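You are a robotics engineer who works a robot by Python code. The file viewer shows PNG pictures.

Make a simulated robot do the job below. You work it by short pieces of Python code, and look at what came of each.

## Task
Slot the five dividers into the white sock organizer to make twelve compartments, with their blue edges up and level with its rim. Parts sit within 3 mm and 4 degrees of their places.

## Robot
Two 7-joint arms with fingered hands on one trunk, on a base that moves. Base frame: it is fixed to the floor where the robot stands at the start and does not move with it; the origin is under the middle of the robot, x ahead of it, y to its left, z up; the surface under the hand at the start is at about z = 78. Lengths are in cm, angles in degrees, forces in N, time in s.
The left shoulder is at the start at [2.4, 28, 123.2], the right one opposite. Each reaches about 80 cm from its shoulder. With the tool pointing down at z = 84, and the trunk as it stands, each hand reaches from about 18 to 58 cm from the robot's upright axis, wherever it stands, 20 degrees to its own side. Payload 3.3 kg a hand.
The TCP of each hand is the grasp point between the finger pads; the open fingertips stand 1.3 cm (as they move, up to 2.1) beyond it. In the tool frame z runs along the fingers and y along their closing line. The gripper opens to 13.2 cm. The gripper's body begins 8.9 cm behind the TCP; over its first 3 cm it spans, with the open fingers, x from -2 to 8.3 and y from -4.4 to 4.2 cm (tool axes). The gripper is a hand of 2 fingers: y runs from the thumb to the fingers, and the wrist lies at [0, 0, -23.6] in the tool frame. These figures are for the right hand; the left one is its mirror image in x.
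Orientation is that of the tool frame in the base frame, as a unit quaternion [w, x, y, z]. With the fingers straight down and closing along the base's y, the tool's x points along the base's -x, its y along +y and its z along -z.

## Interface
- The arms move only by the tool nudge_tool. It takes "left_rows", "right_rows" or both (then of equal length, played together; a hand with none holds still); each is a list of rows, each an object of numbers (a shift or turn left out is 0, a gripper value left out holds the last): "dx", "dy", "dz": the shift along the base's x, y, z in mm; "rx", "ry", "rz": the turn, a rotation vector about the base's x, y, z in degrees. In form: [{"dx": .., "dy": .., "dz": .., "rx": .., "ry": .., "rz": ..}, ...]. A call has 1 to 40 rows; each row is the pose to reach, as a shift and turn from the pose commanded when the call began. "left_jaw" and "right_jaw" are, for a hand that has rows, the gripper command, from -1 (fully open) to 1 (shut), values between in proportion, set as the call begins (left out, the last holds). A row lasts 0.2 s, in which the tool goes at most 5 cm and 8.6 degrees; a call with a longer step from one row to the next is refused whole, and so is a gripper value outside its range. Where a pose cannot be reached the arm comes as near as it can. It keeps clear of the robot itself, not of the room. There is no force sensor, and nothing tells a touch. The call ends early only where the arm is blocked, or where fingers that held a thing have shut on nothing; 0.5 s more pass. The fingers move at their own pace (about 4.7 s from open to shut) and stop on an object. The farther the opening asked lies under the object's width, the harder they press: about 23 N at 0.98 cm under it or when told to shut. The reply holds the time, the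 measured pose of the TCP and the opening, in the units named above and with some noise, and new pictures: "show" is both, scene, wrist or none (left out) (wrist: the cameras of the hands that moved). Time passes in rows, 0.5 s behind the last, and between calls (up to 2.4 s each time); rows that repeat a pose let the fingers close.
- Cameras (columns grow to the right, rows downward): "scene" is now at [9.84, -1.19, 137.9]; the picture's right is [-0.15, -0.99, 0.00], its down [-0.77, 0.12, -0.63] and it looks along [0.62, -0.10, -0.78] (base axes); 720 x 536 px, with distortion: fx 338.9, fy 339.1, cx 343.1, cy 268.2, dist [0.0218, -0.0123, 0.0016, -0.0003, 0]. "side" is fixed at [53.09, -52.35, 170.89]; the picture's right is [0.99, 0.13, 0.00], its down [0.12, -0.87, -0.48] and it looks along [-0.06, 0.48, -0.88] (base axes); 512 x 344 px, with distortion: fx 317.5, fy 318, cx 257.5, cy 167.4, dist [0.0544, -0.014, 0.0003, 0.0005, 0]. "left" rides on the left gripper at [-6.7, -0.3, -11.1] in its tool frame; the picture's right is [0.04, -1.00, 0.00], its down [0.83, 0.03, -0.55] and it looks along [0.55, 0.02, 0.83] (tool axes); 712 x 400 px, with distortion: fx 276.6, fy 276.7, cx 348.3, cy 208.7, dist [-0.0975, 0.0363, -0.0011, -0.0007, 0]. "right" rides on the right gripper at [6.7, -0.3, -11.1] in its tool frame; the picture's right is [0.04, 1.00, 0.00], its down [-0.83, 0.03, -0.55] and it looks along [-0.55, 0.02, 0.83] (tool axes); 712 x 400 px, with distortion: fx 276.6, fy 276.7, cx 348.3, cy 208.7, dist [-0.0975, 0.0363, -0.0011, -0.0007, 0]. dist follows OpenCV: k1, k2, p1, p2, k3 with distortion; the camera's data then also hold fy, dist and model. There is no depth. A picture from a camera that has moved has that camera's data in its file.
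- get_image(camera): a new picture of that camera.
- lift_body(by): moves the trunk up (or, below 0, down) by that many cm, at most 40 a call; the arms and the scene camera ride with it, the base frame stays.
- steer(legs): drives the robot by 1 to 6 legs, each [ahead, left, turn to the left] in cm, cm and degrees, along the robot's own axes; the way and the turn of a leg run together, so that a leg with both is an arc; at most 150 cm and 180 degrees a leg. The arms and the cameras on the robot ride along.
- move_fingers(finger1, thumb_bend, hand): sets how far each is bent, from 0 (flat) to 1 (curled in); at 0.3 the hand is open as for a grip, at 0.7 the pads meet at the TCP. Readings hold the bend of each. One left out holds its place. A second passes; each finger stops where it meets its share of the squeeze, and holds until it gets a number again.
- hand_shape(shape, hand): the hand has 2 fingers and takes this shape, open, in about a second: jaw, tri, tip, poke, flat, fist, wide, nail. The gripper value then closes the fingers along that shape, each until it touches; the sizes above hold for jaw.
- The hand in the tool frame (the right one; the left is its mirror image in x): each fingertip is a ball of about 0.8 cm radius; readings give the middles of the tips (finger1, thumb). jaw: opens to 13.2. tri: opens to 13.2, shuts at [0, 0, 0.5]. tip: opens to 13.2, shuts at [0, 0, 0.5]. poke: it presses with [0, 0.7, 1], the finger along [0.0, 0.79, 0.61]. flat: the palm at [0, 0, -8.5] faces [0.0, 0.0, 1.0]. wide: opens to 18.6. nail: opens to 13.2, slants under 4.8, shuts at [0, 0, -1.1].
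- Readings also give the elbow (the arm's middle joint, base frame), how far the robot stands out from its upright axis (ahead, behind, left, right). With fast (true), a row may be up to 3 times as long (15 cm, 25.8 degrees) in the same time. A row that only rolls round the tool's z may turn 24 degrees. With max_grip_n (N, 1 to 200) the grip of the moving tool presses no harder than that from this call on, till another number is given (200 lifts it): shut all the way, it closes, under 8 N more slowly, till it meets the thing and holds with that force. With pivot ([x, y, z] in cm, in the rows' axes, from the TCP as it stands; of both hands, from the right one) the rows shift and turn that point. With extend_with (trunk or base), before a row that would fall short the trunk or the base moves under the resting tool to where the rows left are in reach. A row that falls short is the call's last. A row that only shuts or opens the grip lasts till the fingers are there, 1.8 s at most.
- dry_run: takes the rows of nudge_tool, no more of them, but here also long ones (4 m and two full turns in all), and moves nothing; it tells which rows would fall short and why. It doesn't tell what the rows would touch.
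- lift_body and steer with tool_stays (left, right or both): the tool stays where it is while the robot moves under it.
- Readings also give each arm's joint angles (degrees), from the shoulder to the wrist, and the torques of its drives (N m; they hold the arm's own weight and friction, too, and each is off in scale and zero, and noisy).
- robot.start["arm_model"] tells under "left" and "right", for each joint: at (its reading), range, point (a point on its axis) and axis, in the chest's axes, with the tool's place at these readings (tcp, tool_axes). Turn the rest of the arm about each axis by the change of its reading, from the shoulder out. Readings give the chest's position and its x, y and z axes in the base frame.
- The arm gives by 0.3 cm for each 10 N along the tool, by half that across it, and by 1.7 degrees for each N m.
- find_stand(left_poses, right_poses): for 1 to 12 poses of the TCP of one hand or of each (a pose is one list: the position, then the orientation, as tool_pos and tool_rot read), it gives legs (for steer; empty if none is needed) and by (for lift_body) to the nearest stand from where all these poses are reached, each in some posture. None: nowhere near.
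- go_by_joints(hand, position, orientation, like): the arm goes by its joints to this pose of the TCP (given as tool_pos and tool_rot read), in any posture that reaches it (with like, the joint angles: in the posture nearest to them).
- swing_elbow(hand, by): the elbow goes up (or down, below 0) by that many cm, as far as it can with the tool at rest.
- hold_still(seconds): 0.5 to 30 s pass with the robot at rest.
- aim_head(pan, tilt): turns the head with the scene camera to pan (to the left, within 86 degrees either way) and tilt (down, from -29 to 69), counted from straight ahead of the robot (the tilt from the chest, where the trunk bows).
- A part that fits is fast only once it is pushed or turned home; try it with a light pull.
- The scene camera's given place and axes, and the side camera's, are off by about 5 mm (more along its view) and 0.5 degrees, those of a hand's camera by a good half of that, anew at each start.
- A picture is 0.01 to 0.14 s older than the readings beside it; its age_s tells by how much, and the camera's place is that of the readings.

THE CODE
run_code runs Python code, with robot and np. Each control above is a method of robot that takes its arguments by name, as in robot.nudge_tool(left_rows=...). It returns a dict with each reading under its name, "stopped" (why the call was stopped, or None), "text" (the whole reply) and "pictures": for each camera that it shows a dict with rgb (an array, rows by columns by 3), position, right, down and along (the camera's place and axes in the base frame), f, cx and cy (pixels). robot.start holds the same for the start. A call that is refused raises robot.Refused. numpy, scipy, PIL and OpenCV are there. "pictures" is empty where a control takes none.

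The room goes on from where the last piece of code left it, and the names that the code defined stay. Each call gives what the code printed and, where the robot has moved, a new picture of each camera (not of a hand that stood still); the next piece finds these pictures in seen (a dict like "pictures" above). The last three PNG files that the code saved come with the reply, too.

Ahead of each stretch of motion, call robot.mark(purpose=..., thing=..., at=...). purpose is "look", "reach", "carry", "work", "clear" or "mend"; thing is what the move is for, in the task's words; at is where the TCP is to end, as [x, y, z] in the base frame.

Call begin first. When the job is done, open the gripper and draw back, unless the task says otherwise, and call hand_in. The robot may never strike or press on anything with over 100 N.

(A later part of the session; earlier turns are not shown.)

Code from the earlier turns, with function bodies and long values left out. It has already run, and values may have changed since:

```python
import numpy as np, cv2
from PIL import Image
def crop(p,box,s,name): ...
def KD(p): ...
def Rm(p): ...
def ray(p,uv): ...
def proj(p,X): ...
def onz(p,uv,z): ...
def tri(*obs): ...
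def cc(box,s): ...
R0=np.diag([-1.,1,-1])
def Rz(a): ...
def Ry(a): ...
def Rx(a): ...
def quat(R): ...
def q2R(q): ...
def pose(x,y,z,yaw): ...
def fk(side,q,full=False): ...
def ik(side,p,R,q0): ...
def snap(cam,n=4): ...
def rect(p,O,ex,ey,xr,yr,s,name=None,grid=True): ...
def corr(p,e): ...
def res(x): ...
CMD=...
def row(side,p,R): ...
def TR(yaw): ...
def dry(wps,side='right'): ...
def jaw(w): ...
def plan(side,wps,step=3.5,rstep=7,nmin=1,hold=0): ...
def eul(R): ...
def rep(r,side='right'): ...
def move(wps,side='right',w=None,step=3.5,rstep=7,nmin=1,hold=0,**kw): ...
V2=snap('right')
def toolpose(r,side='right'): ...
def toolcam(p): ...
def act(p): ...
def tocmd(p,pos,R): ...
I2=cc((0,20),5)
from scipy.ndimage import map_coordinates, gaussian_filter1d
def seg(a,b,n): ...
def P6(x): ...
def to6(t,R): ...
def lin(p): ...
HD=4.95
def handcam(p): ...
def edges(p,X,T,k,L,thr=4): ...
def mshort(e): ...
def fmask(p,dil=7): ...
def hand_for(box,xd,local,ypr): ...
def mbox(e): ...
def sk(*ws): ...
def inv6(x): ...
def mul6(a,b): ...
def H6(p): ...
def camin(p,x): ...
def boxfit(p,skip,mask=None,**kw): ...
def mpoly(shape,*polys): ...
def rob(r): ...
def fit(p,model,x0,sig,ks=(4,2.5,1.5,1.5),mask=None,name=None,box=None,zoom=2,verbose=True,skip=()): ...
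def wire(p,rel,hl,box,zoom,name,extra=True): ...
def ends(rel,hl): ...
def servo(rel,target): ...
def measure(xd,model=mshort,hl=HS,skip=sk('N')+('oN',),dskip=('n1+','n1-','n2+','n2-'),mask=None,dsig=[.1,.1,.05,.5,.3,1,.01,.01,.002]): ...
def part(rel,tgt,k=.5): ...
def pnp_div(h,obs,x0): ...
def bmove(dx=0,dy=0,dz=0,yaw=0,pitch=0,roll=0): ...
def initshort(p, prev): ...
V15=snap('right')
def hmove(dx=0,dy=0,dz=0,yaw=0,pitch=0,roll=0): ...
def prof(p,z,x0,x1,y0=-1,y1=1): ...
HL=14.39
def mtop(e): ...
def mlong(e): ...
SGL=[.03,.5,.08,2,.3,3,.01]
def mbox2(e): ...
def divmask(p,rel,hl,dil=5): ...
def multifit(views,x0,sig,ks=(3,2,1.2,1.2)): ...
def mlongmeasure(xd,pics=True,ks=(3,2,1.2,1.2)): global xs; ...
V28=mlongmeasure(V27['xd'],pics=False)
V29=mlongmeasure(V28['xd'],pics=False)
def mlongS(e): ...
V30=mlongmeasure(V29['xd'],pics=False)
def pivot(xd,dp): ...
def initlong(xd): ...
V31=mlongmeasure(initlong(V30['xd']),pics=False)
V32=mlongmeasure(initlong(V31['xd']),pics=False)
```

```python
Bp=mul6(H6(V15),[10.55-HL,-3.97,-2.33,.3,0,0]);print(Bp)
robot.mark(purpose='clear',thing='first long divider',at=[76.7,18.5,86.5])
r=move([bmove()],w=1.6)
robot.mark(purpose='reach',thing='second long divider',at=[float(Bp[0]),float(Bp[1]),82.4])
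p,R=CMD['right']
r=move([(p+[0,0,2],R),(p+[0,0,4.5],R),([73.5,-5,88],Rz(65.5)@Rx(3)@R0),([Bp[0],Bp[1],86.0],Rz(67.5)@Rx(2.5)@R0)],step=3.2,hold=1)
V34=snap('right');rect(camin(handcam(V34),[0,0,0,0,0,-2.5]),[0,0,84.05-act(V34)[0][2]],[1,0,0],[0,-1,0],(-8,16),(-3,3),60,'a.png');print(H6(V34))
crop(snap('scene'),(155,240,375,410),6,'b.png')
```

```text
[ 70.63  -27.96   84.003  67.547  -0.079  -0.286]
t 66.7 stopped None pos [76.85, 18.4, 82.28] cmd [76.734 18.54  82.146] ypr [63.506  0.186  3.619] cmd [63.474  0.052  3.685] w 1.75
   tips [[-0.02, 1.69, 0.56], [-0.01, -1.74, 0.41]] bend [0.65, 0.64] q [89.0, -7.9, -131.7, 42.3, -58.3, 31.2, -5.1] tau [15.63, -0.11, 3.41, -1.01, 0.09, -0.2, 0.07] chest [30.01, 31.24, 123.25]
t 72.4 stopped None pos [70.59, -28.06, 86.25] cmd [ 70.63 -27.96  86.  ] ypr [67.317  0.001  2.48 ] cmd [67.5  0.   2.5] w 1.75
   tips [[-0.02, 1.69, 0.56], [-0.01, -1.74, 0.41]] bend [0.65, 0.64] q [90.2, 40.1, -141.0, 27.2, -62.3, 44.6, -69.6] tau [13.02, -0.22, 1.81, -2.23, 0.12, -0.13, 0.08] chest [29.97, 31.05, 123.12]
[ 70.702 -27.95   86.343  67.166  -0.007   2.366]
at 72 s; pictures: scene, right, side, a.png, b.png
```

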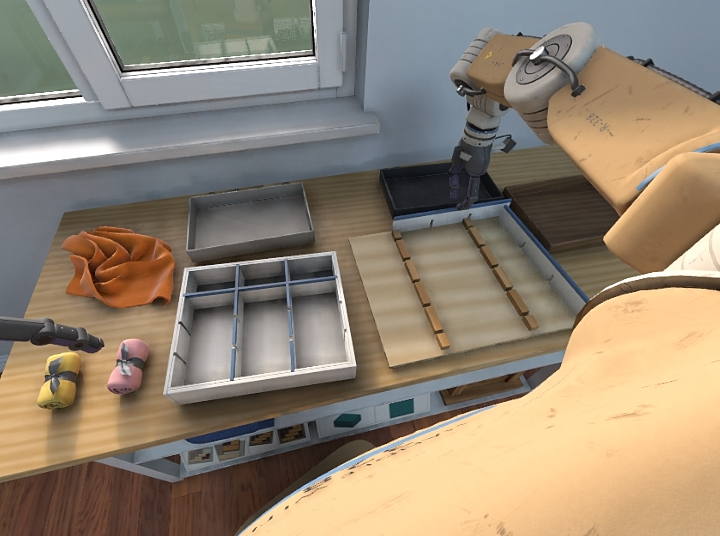

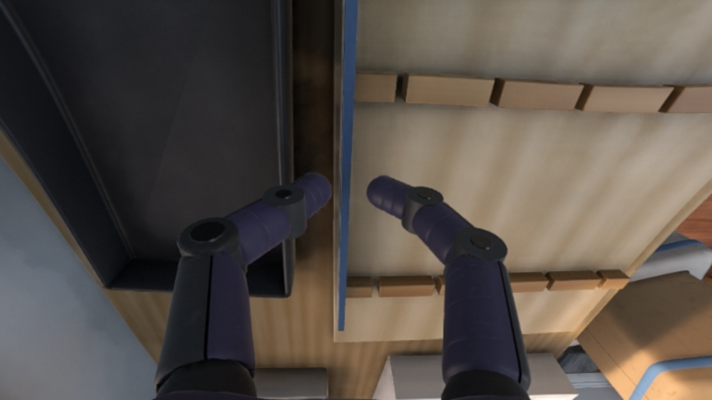

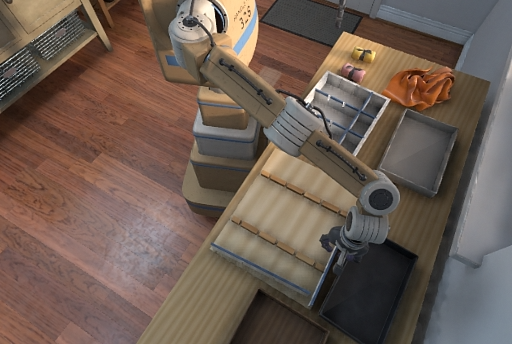

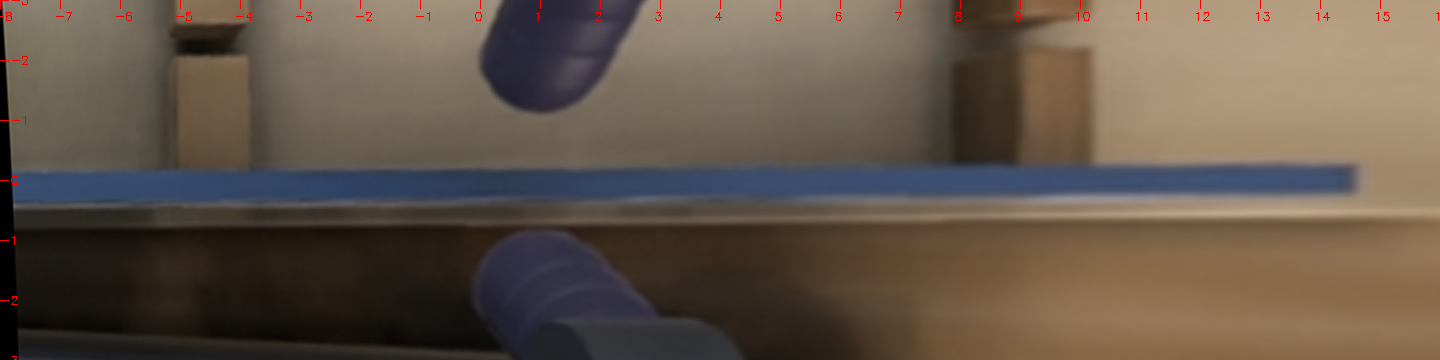

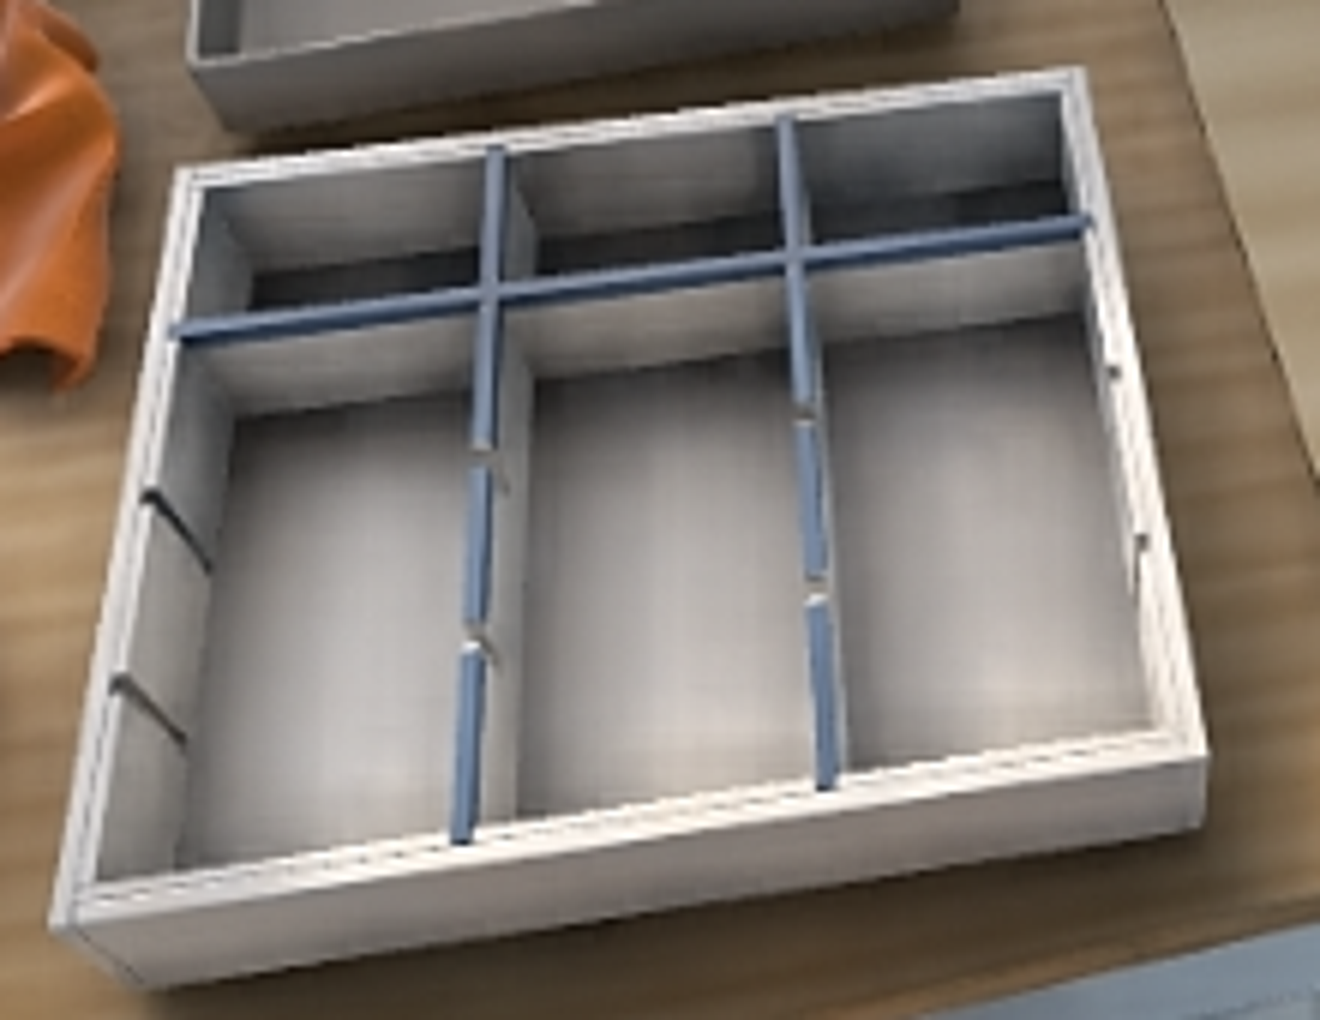

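```python
crop(V34,(240,0,360,340),4,'a.png')
hc=camin(handcam(V34),[0,0,0,0,0,-2.5]);zt=78.55-86.3
for uv in ((293,10),(293,100),(293,160)): print('foot',onz(hc,uv,zt))
X,e=tri((V15,(43,241)),(V34,(107,287)));print('far corner',X,e)
X,e=tri((V2,I2(180,1062)),(V34,(290,296)));print('near corner',X,e,mul6(inv6(np.r_[H6(V34)[:5],0]),np.r_[X,0,0,0]))
```

```text
foot [-7.633 -3.112 -7.75 ]
foot [-2.63 -3.39 -7.75]
foot [ 1.618 -3.651 -7.75 ]
far corner [ 92.655 -25.068  82.434] [0.06345601964127494, 0.06345601964128274]
near corner [ 79.469 -18.157  82.11 ] [0.019001008450172305, 0.019001008450169485] [ 12.427  -4.28   -4.235 -67.166   0.003  -0.007]
at 72 s; pictures: a.png
```

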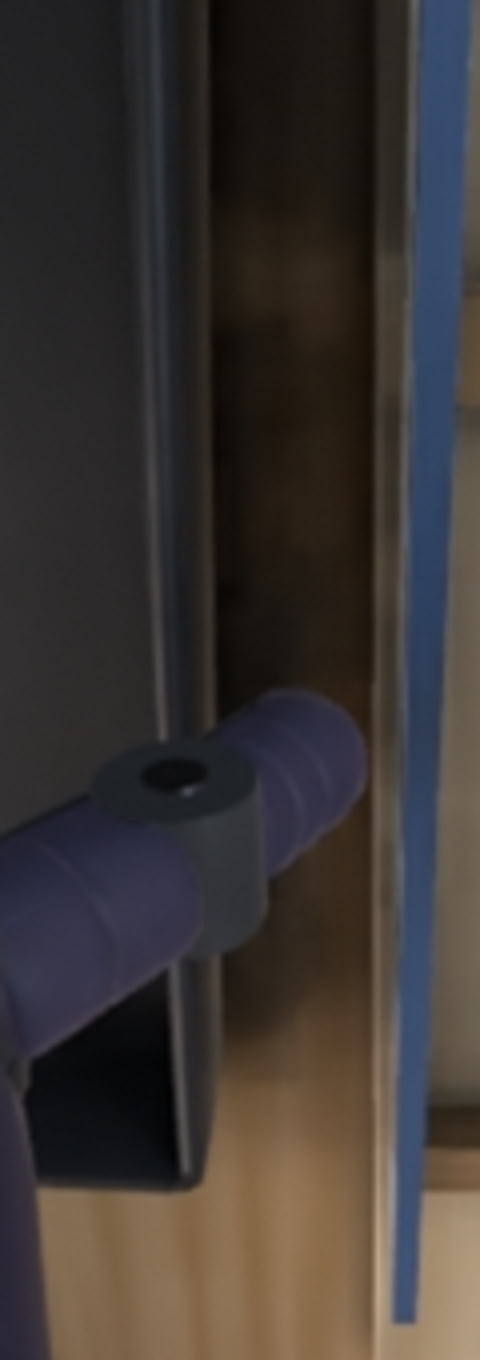

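```python
t1=hmove(dx=.12,dy=-.08,dz=-.6,yaw=.3)
r=move([t1,(t1[0]+[0,0,-3.15],t1[1])],step=.8,rstep=2)
V35=snap('right');h=handcam(V35)
def bluec(h,z,x0,x1):
    im=rect(h,[0,0,z],[1,0,0],[0,1,0],(x0,x1),(-1.2,1.2),100,grid=False).astype(float).mean(1);b=im[:,2]-im[:,0];i=np.where(b>b.max()*.45)[0];return -1.2+(i[0]+i[-1])/200,(i[-1]-i[0])/100
c=bluec(h,1.55,-6,-3);print(c,bluec(h,1.55,6,12));i0=rect(h,[0,0,1.55],[1,0,0],[0,1,0],(-8,16),(-1.2,1.2),65)
if abs(c[0])<.25 and c[1]<.75:
    r=move([hmove()],w=0)
    V36=snap('right');h=handcam(V36)
    ims=[i0]+[rect(h,[0,0,1.6+z],[1,0,0],[0,1,0],(-8,16),(-1.2,1.2),65) for z in (0,-HD)];Image.fromarray(np.vstack(ims)).save('a.png')
```

```text
t 73.8 stopped None pos [70.65, -28.02, 82.37] cmd [ 70.749 -27.88   82.25 ] ypr [67.888 -0.044  2.734] cmd [67.8  0.   2.5] w 1.75
   tips [[-0.02, 1.69, 0.56], [-0.01, -1.74, 0.41]] bend [0.65, 0.64] q [82.9, 37.6, -144.3, 22.8, -52.7, 49.4, -63.3] tau [13.06, 1.48, 1.81, -2.24, 0.01, -0.26, 0.03] chest [29.98, 31.05, 123.12]
(np.float64(-0.03499999999999992), np.float64(0.49)) (np.float64(-0.08499999999999996), np.float64(0.43))
t 75.2 stopped None pos [70.64, -28.06, 82.35] cmd [ 70.749 -27.88   82.25 ] ypr [67.731  0.055  2.798] cmd [67.8  0.   2.5] w 0.12
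   tips [[0.03, 0.62, 0.5], [-0.01, -0.89, 0.39]] bend [0.71, 0.69] q [82.9, 37.6, -144.2, 22.8, -52.8, 49.2, -63.4] tau [13.57, 0.9, 1.78, -2.49, 0.03, -0.26, 0.04] chest [29.98, 31.04, 123.12]
at 75 s; pictures: scene, right, side, a.png
```

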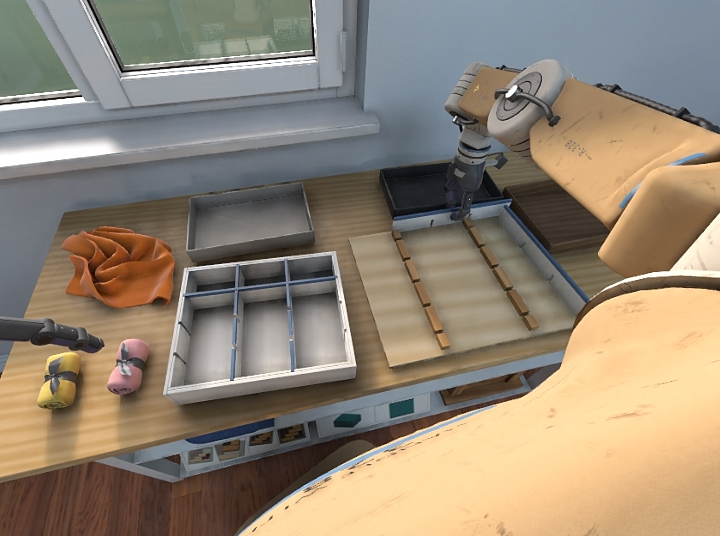

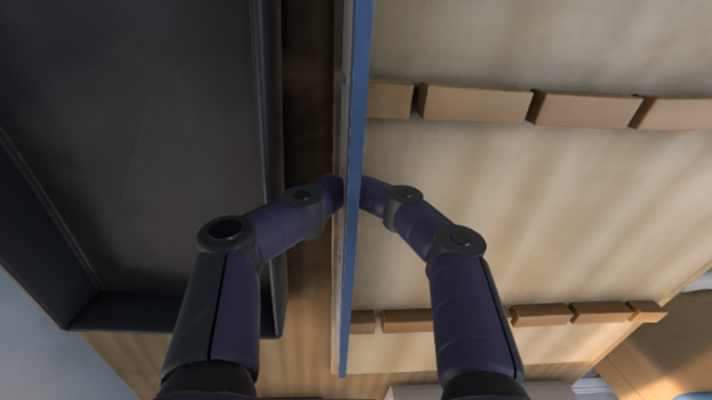

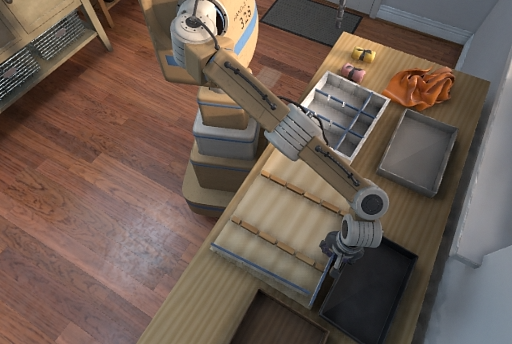

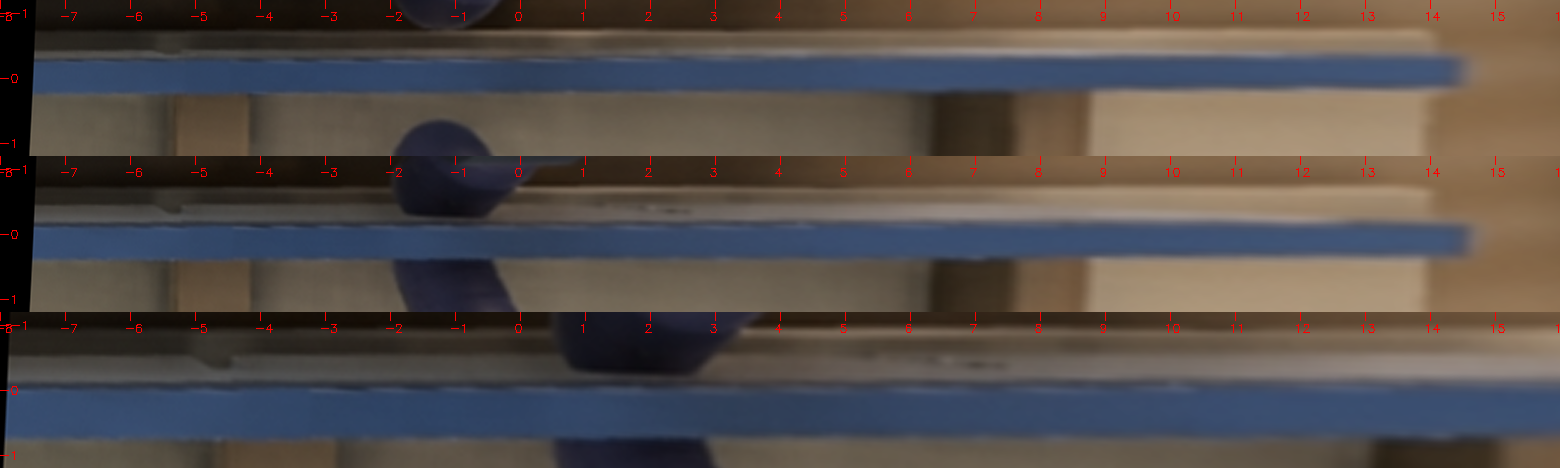

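```python
xd=fit(handcam(V36),mlong,[0.0,.12,1.7,-.1,0,-4.7,.505],SGL,ks=(1.5,1.2));print(xd)
cm=[([76.661,18.281,87.406,63.475,.053,4.685],V28),([76.732,18.468,87.376,63.475,.053,4.685],V29),([76.801,18.518,86.626,63.475,.053,4.685],V30)]
BOXC2=np.mean([mul6(c,v['xbox']) for c,v in cm],0);print(BOXC2)
tg=hand_for(BOXC2,xd,[0,0,HD+.5],[90,0,0]);print(tg[0],eul(tg[1]))
p,R=CMD['right']
wps=[(p+[0,0,3],R),(p+[0,0,6.7],R),([70.5,-6,89.8],R),(tg[0]+[0,0,1.2],tg[1])];print(dry(wps+[(tg[0]-[0,0,5.7],tg[1])]))
robot.mark(purpose='carry',thing='second long divider',at=[float(tg[0][0]),float(tg[0][1]),82.3])
r=move(wps[:2],step=1.8)
r=move(wps[2:])
r=move([tg],step=.4)
V37=mlongmeasure(xd[:6])
```

```text
res {'R': (37, -0.03), 'band+': (28, -0.02), 'bot': (39, 0.04), 'end': (4, -0.0)} mad 0.11
[ 0.001  0.12   1.718 -0.092  0.119 -4.82   0.503]
[ 71.471  21.1    83.903 -26.664   0.354   0.091]
[71.468 21.097 87.631] [63.416 -0.218  5.175]
every row is in reach
t 76.7 stopped None pos [70.63, -28.09, 89.14] cmd [ 70.749 -27.88   88.95 ] ypr [67.726 -0.167  2.511] cmd [67.8  0.   2.5] w 0.11
   tips [[0.03, 0.62, 0.5], [-0.01, -0.89, 0.39]] bend [0.71, 0.69] q [94.6, 40.7, -140.0, 28.3, -68.3, 43.0, -74.1] tau [13.32, -1.24, 2.47, -2.19, 0.12, -0.24, 0.08] chest [29.98, 31.04, 123.13]
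t 80.7 stopped None pos [71.41, 21.06, 88.94] cmd [71.468 21.097 88.831] ypr [63.647 -0.252  4.969] cmd [63.416 -0.218  5.175] w 0.11
   tips [[0.03, 0.62, 0.5], [-0.01, -0.89, 0.39]] bend [0.71, 0.69] q [97.9, 2.1, -112.8, 71.0, -69.7, 18.4, 6.1] tau [14.72, 0.4, 5.46, 0.22, 0.19, -0.21, 0.05] chest [30.15, 31.22, 122.88]
t 81.9 stopped None pos [71.36, 21.08, 87.74] cmd [71.468 21.097 87.631] ypr [63.647 -0.252  4.969] cmd [63.416 -0.218  5.175] w 0.11
   tips [[0.03, 0.62, 0.5], [-0.01, -0.89, 0.39]] bend [0.71, 0.69] q [96.4, 1.7, -113.6, 69.9, -68.7, 17.6, 5.6] tau [14.38, -0.34, 5.3, -0.1, 0.2, -0.2, 0.08] chest [30.15, 31.23, 122.88]
  res {'oF': (31, 0.04), 'iF': (17, -0.16), 'oN': (26, -0.18), 'iN': (14, 0.38), 'oL': (25, 0.05), 'iL': (21, 0.02), 'gL-': (8, -0.01), 'gL+': (6, 0.44), 's1t': (1, 0.05), 's1b': (2, 0.38), 's2t': (11, -0.27), 's2b': (11, 0.09)} mad 0.15
  res {'oF': (36, -0.05), 'iF': (22, 0.11), 'oN': (50, 0.0), 'oL': (39, 0.06), 'iL': (30, -0.12), 'gL-': (10, -0.09), 'gL+': (12, 0.13), 'oR': (42, -0.0)} mad 0.1
  res {'R': (37, -0.11), 'band+': (29, 0.11), 'bot': (39, -0.02), 'end': (4, -0.03)}
  res {'band-': (60, -0.0), 'eL': (8, 0.1), 'eRb': (5, -0.03)}
inhand [ 0.03   0.128  1.65  -0.119 -0.09  -5.146] box [ 71.427  21.135  84.082 -26.416   0.156   0.134] 
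rel0 [-0.009  0.097  5.482 90.024  0.118 -0.098] 
rel  [-0.022  0.126  5.415 89.979 -0.089 -0.424] ends [ 0.02  14.523  0.487] [  0.01  -14.257   0.443]
at 82 s; pictures: scene, right, side, a.png, b.png
```

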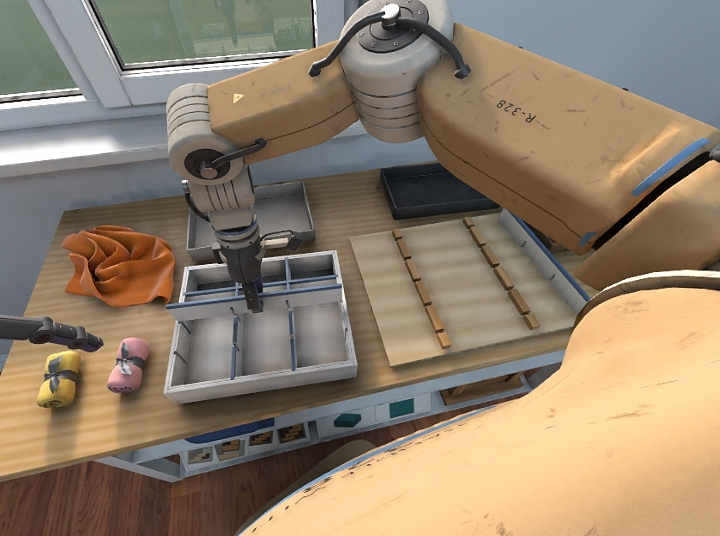

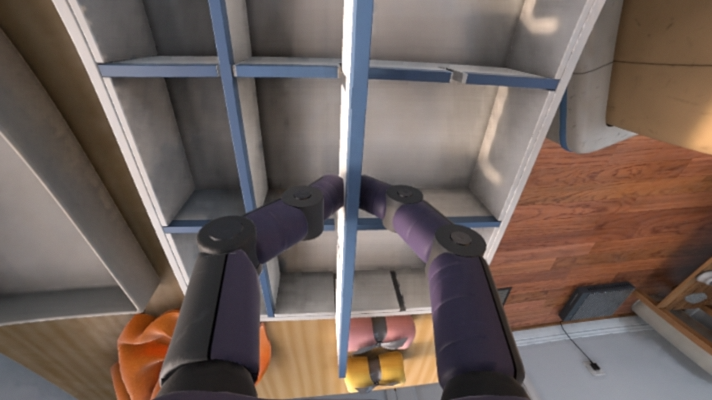

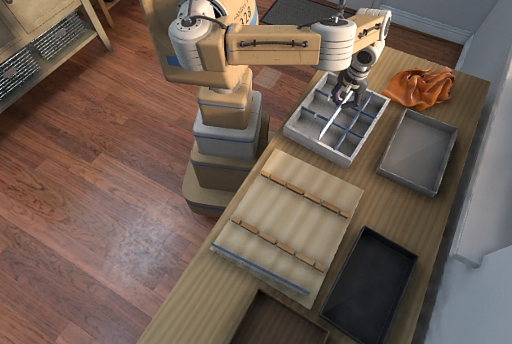

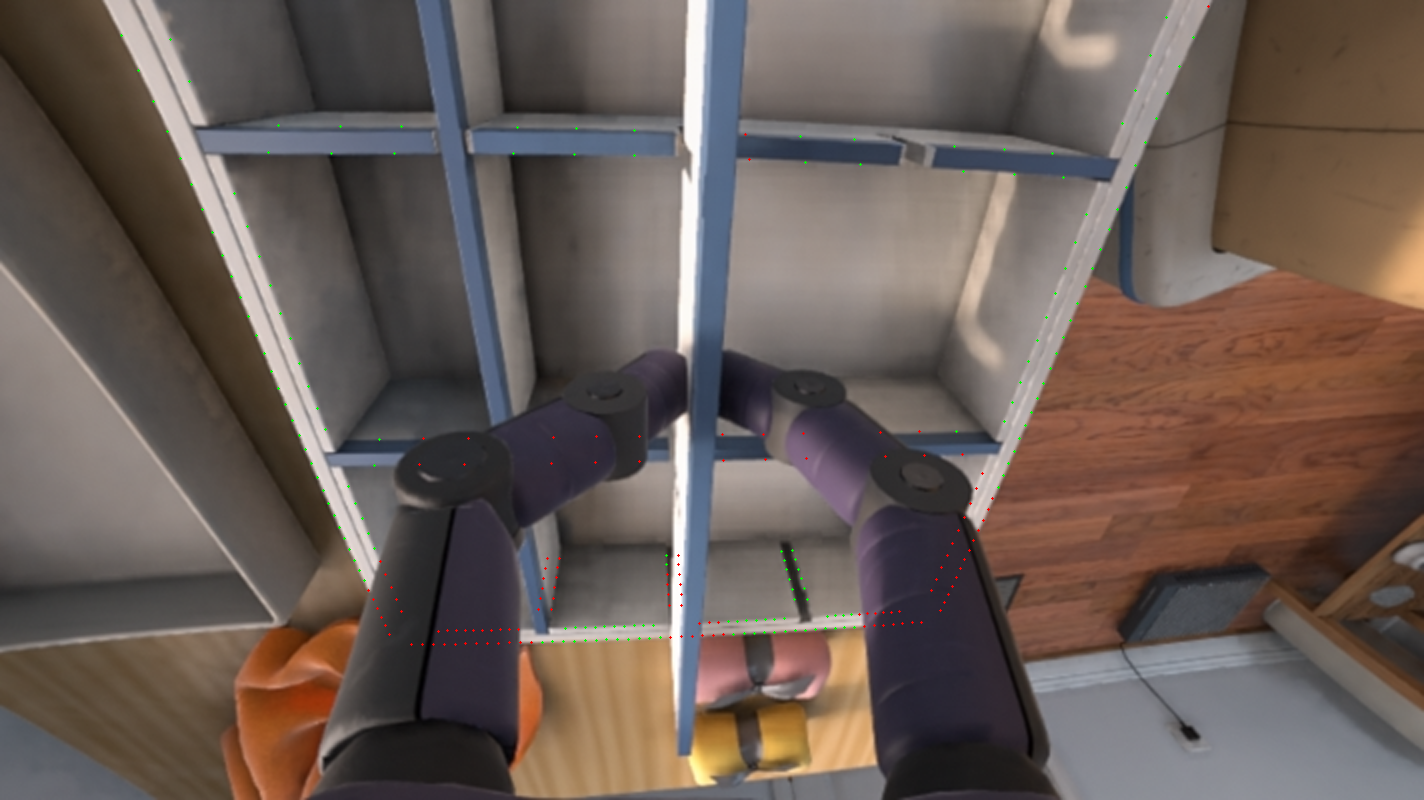

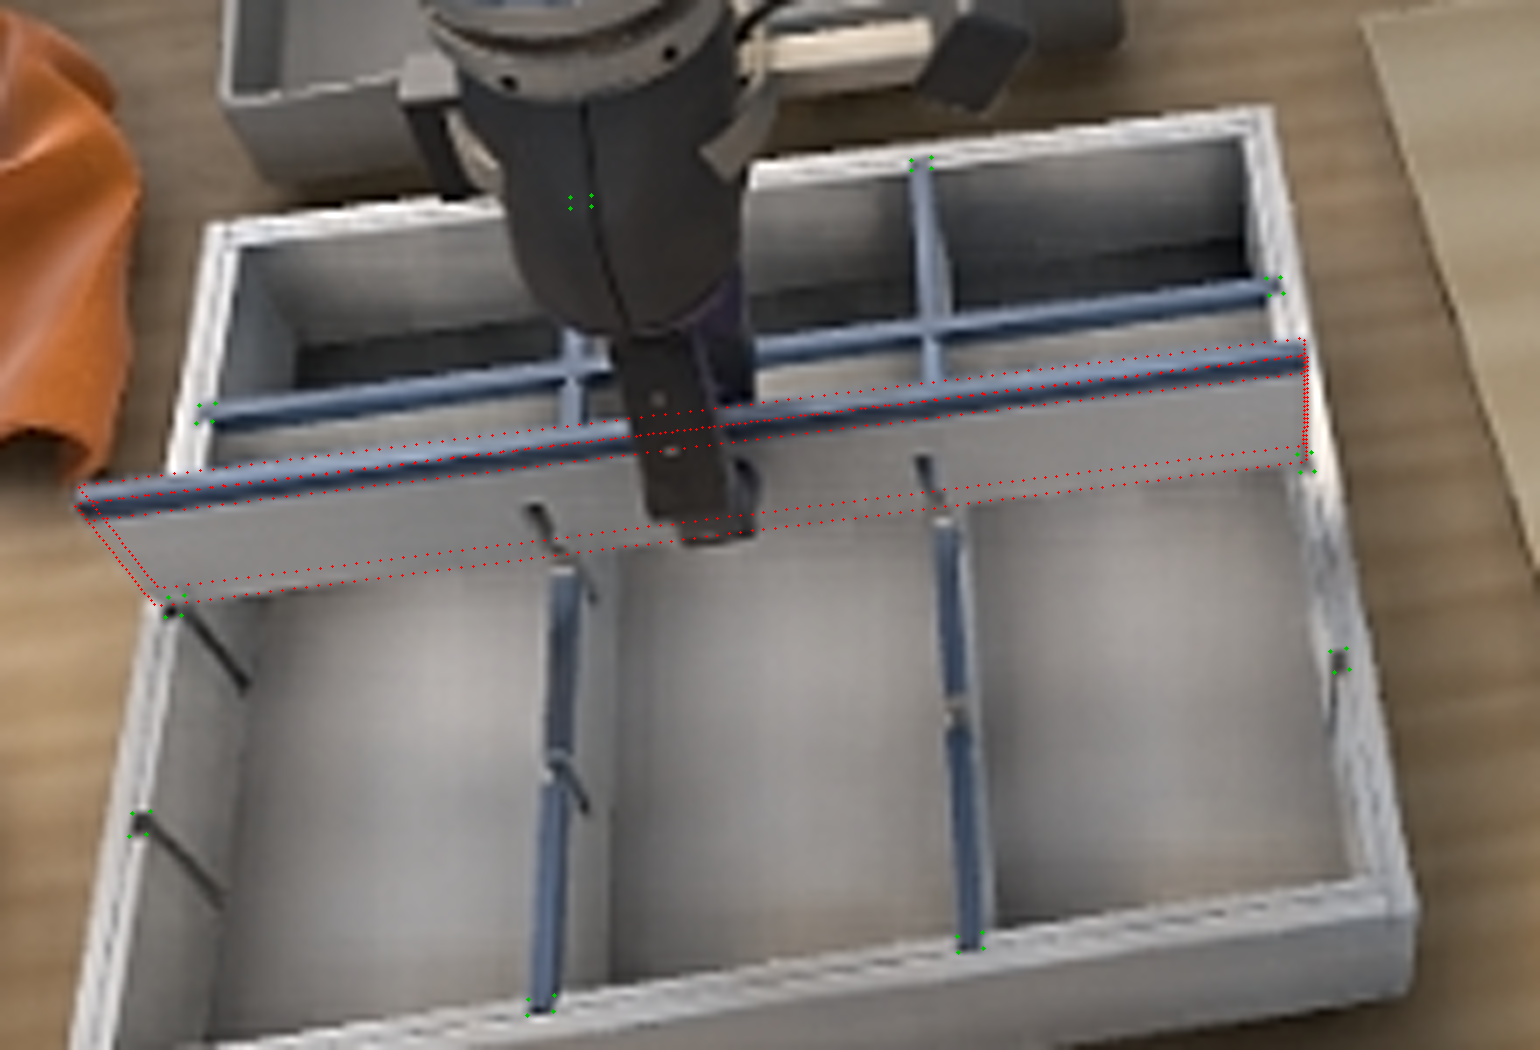

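```python
r=move([bmove(dy=-.11,dz=-.33)],nmin=2)
V38=mlongmeasure(V37['xd'],pics=False)
a,b=ends(V38['rel'],HL);e=(a+b)/2
if abs(e[1])<.07 and max(abs(a[0]-.02),abs(b[0]-.02))<.08:
    robot.mark(purpose='work',thing='second long divider',at=[71.4,21.0,82.2])
    r=move([bmove(dx=-.6*(e[0]-.02),dy=-.6*e[1],dz=-.9)],step=.25)
    V39=mlongmeasure(initlong(V38['xd']),pics=False)
```

```text
t 82.6 stopped None pos [71.2, 20.95, 87.42] cmd [71.419 20.999 87.301] ypr [63.647 -0.252  4.969] cmd [63.416 -0.218  5.175] w 0.11
   tips [[0.03, 0.62, 0.5], [-0.01, -0.89, 0.39]] bend [0.71, 0.69] q [96.1, 2.1, -113.5, 70.4, -68.5, 17.1, 5.8] tau [14.46, 0.08, 5.16, -0.16, 0.23, -0.19, 0.04] chest [30.15, 31.23, 122.88]
  res {'R': (37, -0.17), 'band+': (29, 0.26), 'bot': (39, -0.04), 'end': (4, -0.04)}
  res {'band-': (60, -0.0), 'eL': (7, 0.01), 'eRb': (5, -0.0)}
inhand [ 0.025  0.129  1.664 -0.119 -0.037 -5.202] box [ 71.34   21.198  83.978 -26.384   0.25    0.282] 
rel0 [-0.084 -0.043  5.168 89.936 -0.084 -0.461] 
rel  [-0.084 -0.048  5.182 89.941 -0.031 -0.517] ends [-0.024 14.344  0.24 ] [ -0.054 -14.436   0.225]
t 83.7 stopped None pos [71.35, 20.94, 86.57] cmd [71.463 21.007 86.401] ypr [63.647 -0.252  4.969] cmd [63.416 -0.218  5.175] w 0.11
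   tips [[0.03, 0.62, 0.5], [-0.01, -0.89, 0.39]] bend [0.71, 0.69] q [94.9, 1.6, -114.3, 68.9, -67.7, 16.9, 5.0] tau [14.53, -0.4, 4.96, -0.39, 0.16, -0.32, 0.05] chest [30.14, 31.25, 122.88]
pivot 1.6
  res {'R': (36, -0.07), 'band+': (29, 0.17), 'bot': (39, -0.05), 'end': (4, -0.04)}
  res {'band-': (60, 0.01), 'eL': (8, 0.16), 'eRb': (5, -0.18)}
inhand [ 0.102  0.108  1.672 -0.254  1.598 -4.463] box [ 71.215  21.165  84.013 -26.381   0.256   0.161] 
rel0 [ 0.028  0.051  4.23  90.091  1.585 -0.442] 
rel  [ 0.049  0.068  4.238 89.96   1.632  0.301] ends [ 0.033 14.311 -1.12 ] [  0.013 -14.457  -0.3  ]
at 84 s; pictures: scene, right, side, b.png
```

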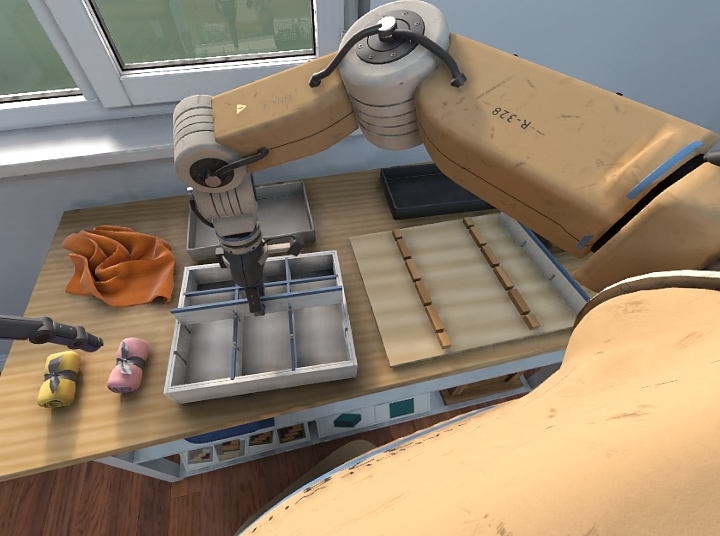

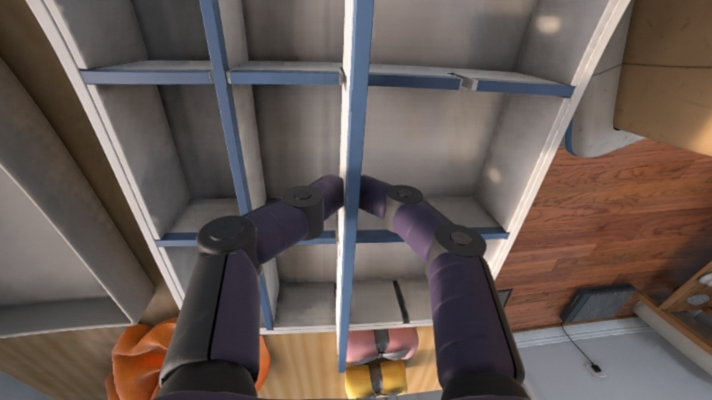

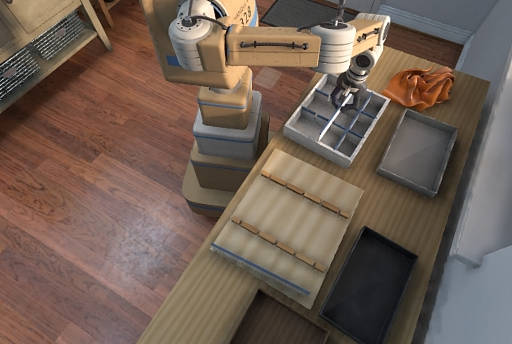

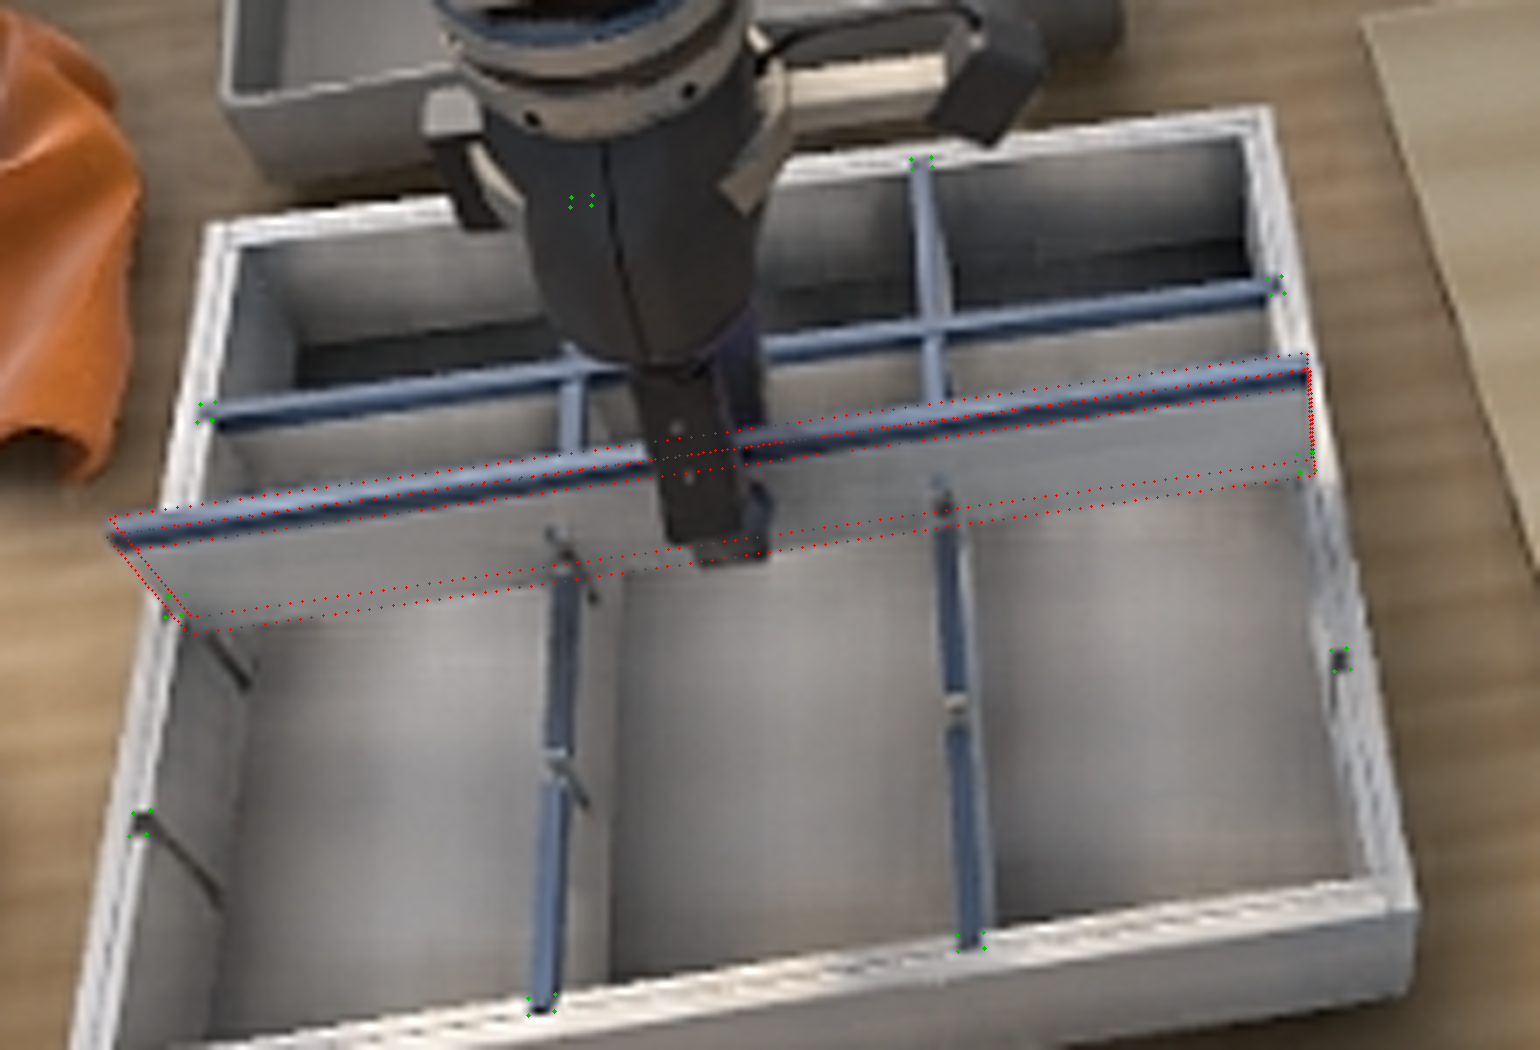

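```python
r=move([hmove(dx=.07,dz=-.15,pitch=-.8),hmove(dx=.06,dz=-1.0,pitch=-1.5)],step=.3,rstep=.8)
V40=mlongmeasure(initlong(V39['xd']),pics=False)
```

```text
t 84.8 stopped None pos [71.43, 20.98, 85.51] cmd [71.49  21.061 85.401] ypr [63.233 -1.632  5.056] cmd [63.416 -1.718  5.175] w 0.11
   tips [[0.03, 0.62, 0.5], [-0.01, -0.89, 0.39]] bend [0.71, 0.69] q [93.5, 3.1, -114.0, 70.3, -65.9, 14.8, 5.3] tau [14.83, 1.27, 4.66, -0.34, 0.06, -0.89, 0.09] chest [30.1, 31.26, 122.89]
pivot -1.0
  res {'R': (35, -0.14), 'band+': (29, 0.29), 'bot': (39, -0.06), 'end': (4, -0.13)}
  res {'band-': (60, 0.0), 'eL': (8, -0.02), 'eRb': (5, 0.15)}
inhand [ 0.042  0.088  1.688  0.082  0.551 -3.56 ] box [ 71.358  21.096  83.992 -26.376   0.21    0.262] 
rel0 [ 0.065 -0.005  3.282 89.526 -0.855  0.303] 
rel  [ 0.085 -0.027  3.293 89.857 -0.93   1.192] ends [ 0.018 14.441 -1.421] [ -0.054 -14.335  -1.888]
at 85 s; pictures: scene, right, side, b.png
```

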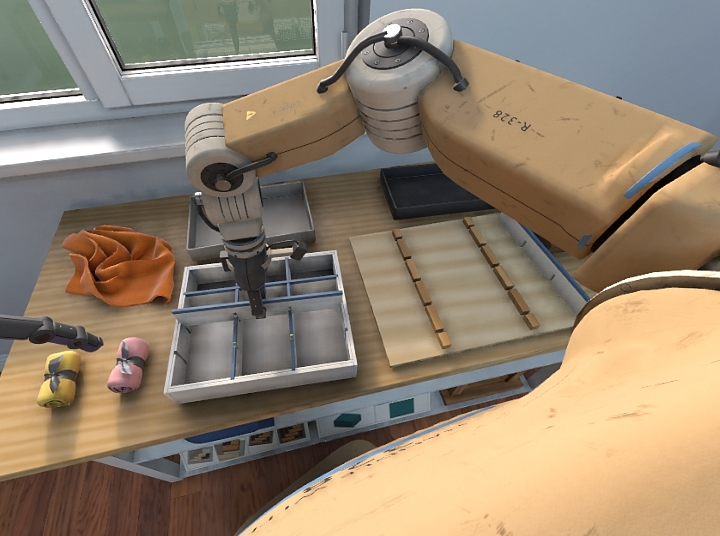

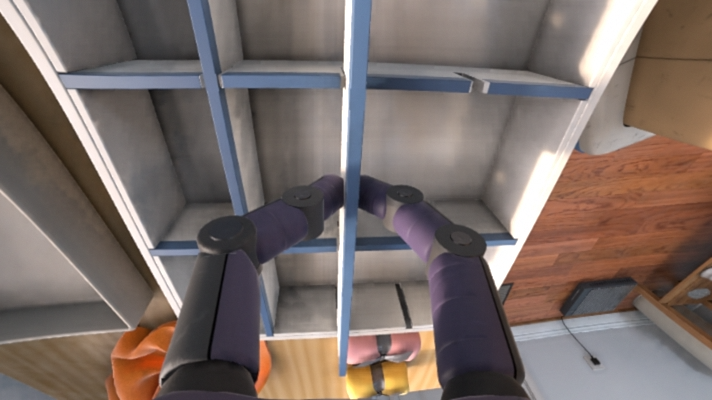

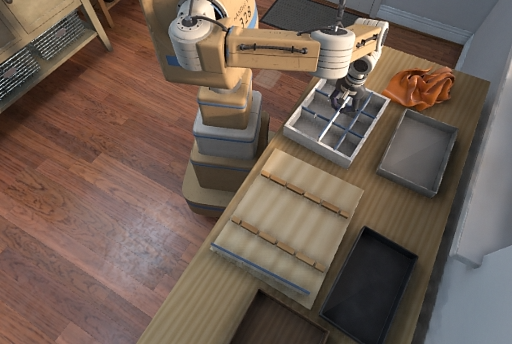

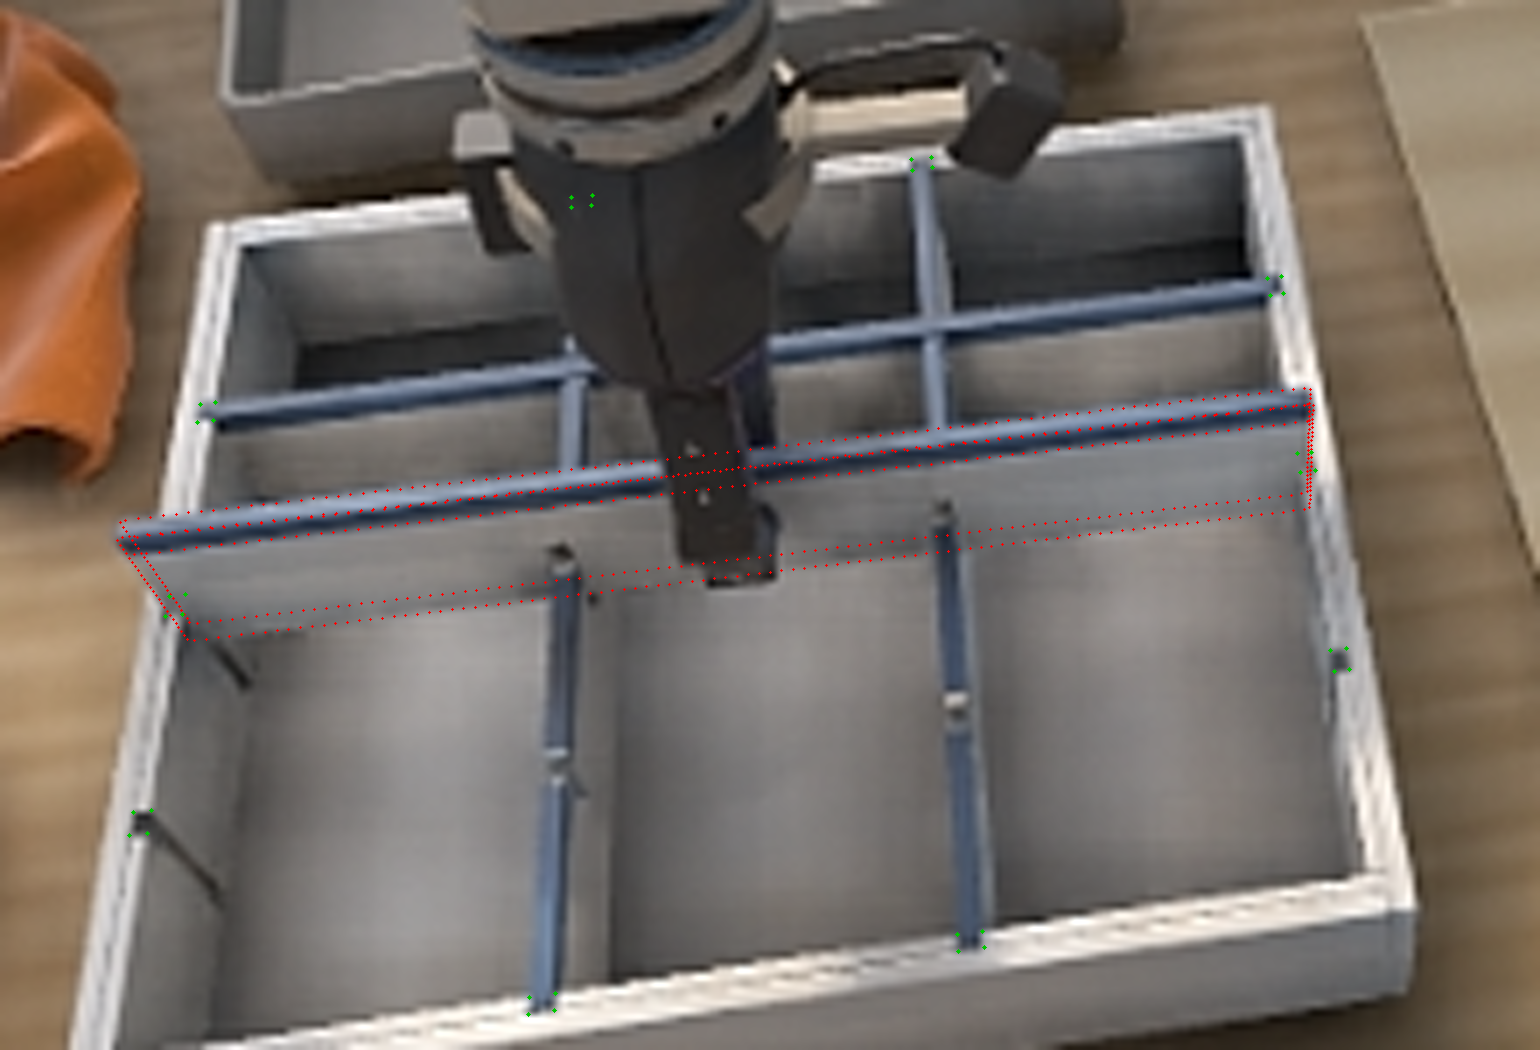

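```python
r=move([hmove(dx=-.025,dy=.06,dz=-1.3,pitch=.5,roll=-.6,yaw=.15)],step=.35)
V41=mlongmeasure(initlong(V40['xd']),pics=False)
if abs(V41['rel'][4])<1.6 and V41['rel'][2]<2.2 and r['right_joint torques'][0]>12:
    r=move([hmove(dx=.02*V41['rel'][4],dz=-V41['rel'][2]-.1)],step=.5)
    V42=mlongmeasure(initlong(V41['xd']),pics=False)
```

```text
t 85.9 stopped None pos [71.27, 21.02, 84.26] cmd [71.425 21.065 84.101] ypr [63.336 -1.65   4.639] cmd [63.584 -1.218  4.574] w 0.11
   tips [[0.03, 0.62, 0.5], [-0.01, -0.89, 0.39]] bend [0.71, 0.69] q [91.9, 2.6, -114.8, 69.3, -64.9, 13.6, 5.0] tau [14.61, 0.19, 4.41, -0.66, -0.12, -0.76, 0.06] chest [30.11, 31.27, 122.88]
pivot 0.1
  res {'R': (37, -0.19), 'band+': (29, 0.2), 'bot': (33, -0.02), 'end': (4, -0.1)}
  res {'band-': (60, 0.0), 'eL': (7, -0.01), 'eRb': (5, 0.1)}
inhand [ 0.034  0.118  1.654  0.06   0.561 -4.433] box [ 71.272  21.224  83.985 -26.417   0.19    0.228] 
rel0 [ 0.046 -0.063  1.975 89.962 -0.638  0.784] 
rel  [ 0.013 -0.074  1.943 89.934 -0.726 -0.089] ends [ 0.037 14.377 -2.824] [  0.004 -14.4    -3.189]
t 87.2 stopped None pos [71.27, 20.92, 82.24] cmd [71.418 21.052 82.058] ypr [63.346 -1.395  4.662] cmd [63.584 -1.218  4.574] w 0.11
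   tips [[0.03, 0.62, 0.5], [-0.01, -0.89, 0.39]] bend [0.71, 0.69] q [89.4, 1.7, -115.9, 66.9, -63.3, 12.6, 4.0] tau [13.93, 0.59, 4.3, 0.57, -0.51, -0.27, 0.11] chest [30.14, 31.26, 122.89]
pivot -0.4
  res {'R': (37, -0.04), 'band+': (28, 0.22), 'bot': (27, -0.07), 'end': (4, -0.01)}
  res {'band-': (57, -0.03), 'eL': (3, 1.26), 'eRb': (5, -0.04)}
inhand [ 0.52   0.107  1.623  0.106  1.715 -4.272] box [ 71.358  21.199  84.035 -26.292  -0.019  -0.025] 
rel0 [ 0.031 -0.253 -0.019 89.726 -1.396 -0.026] 
rel  [ 0.043  0.248 -0.037 89.892  0.149  0.133] ends [ 0.059 14.625 -5.025] [  0.004 -14.154  -4.95 ]
at 87 s; pictures: scene, right, side, b.png
```

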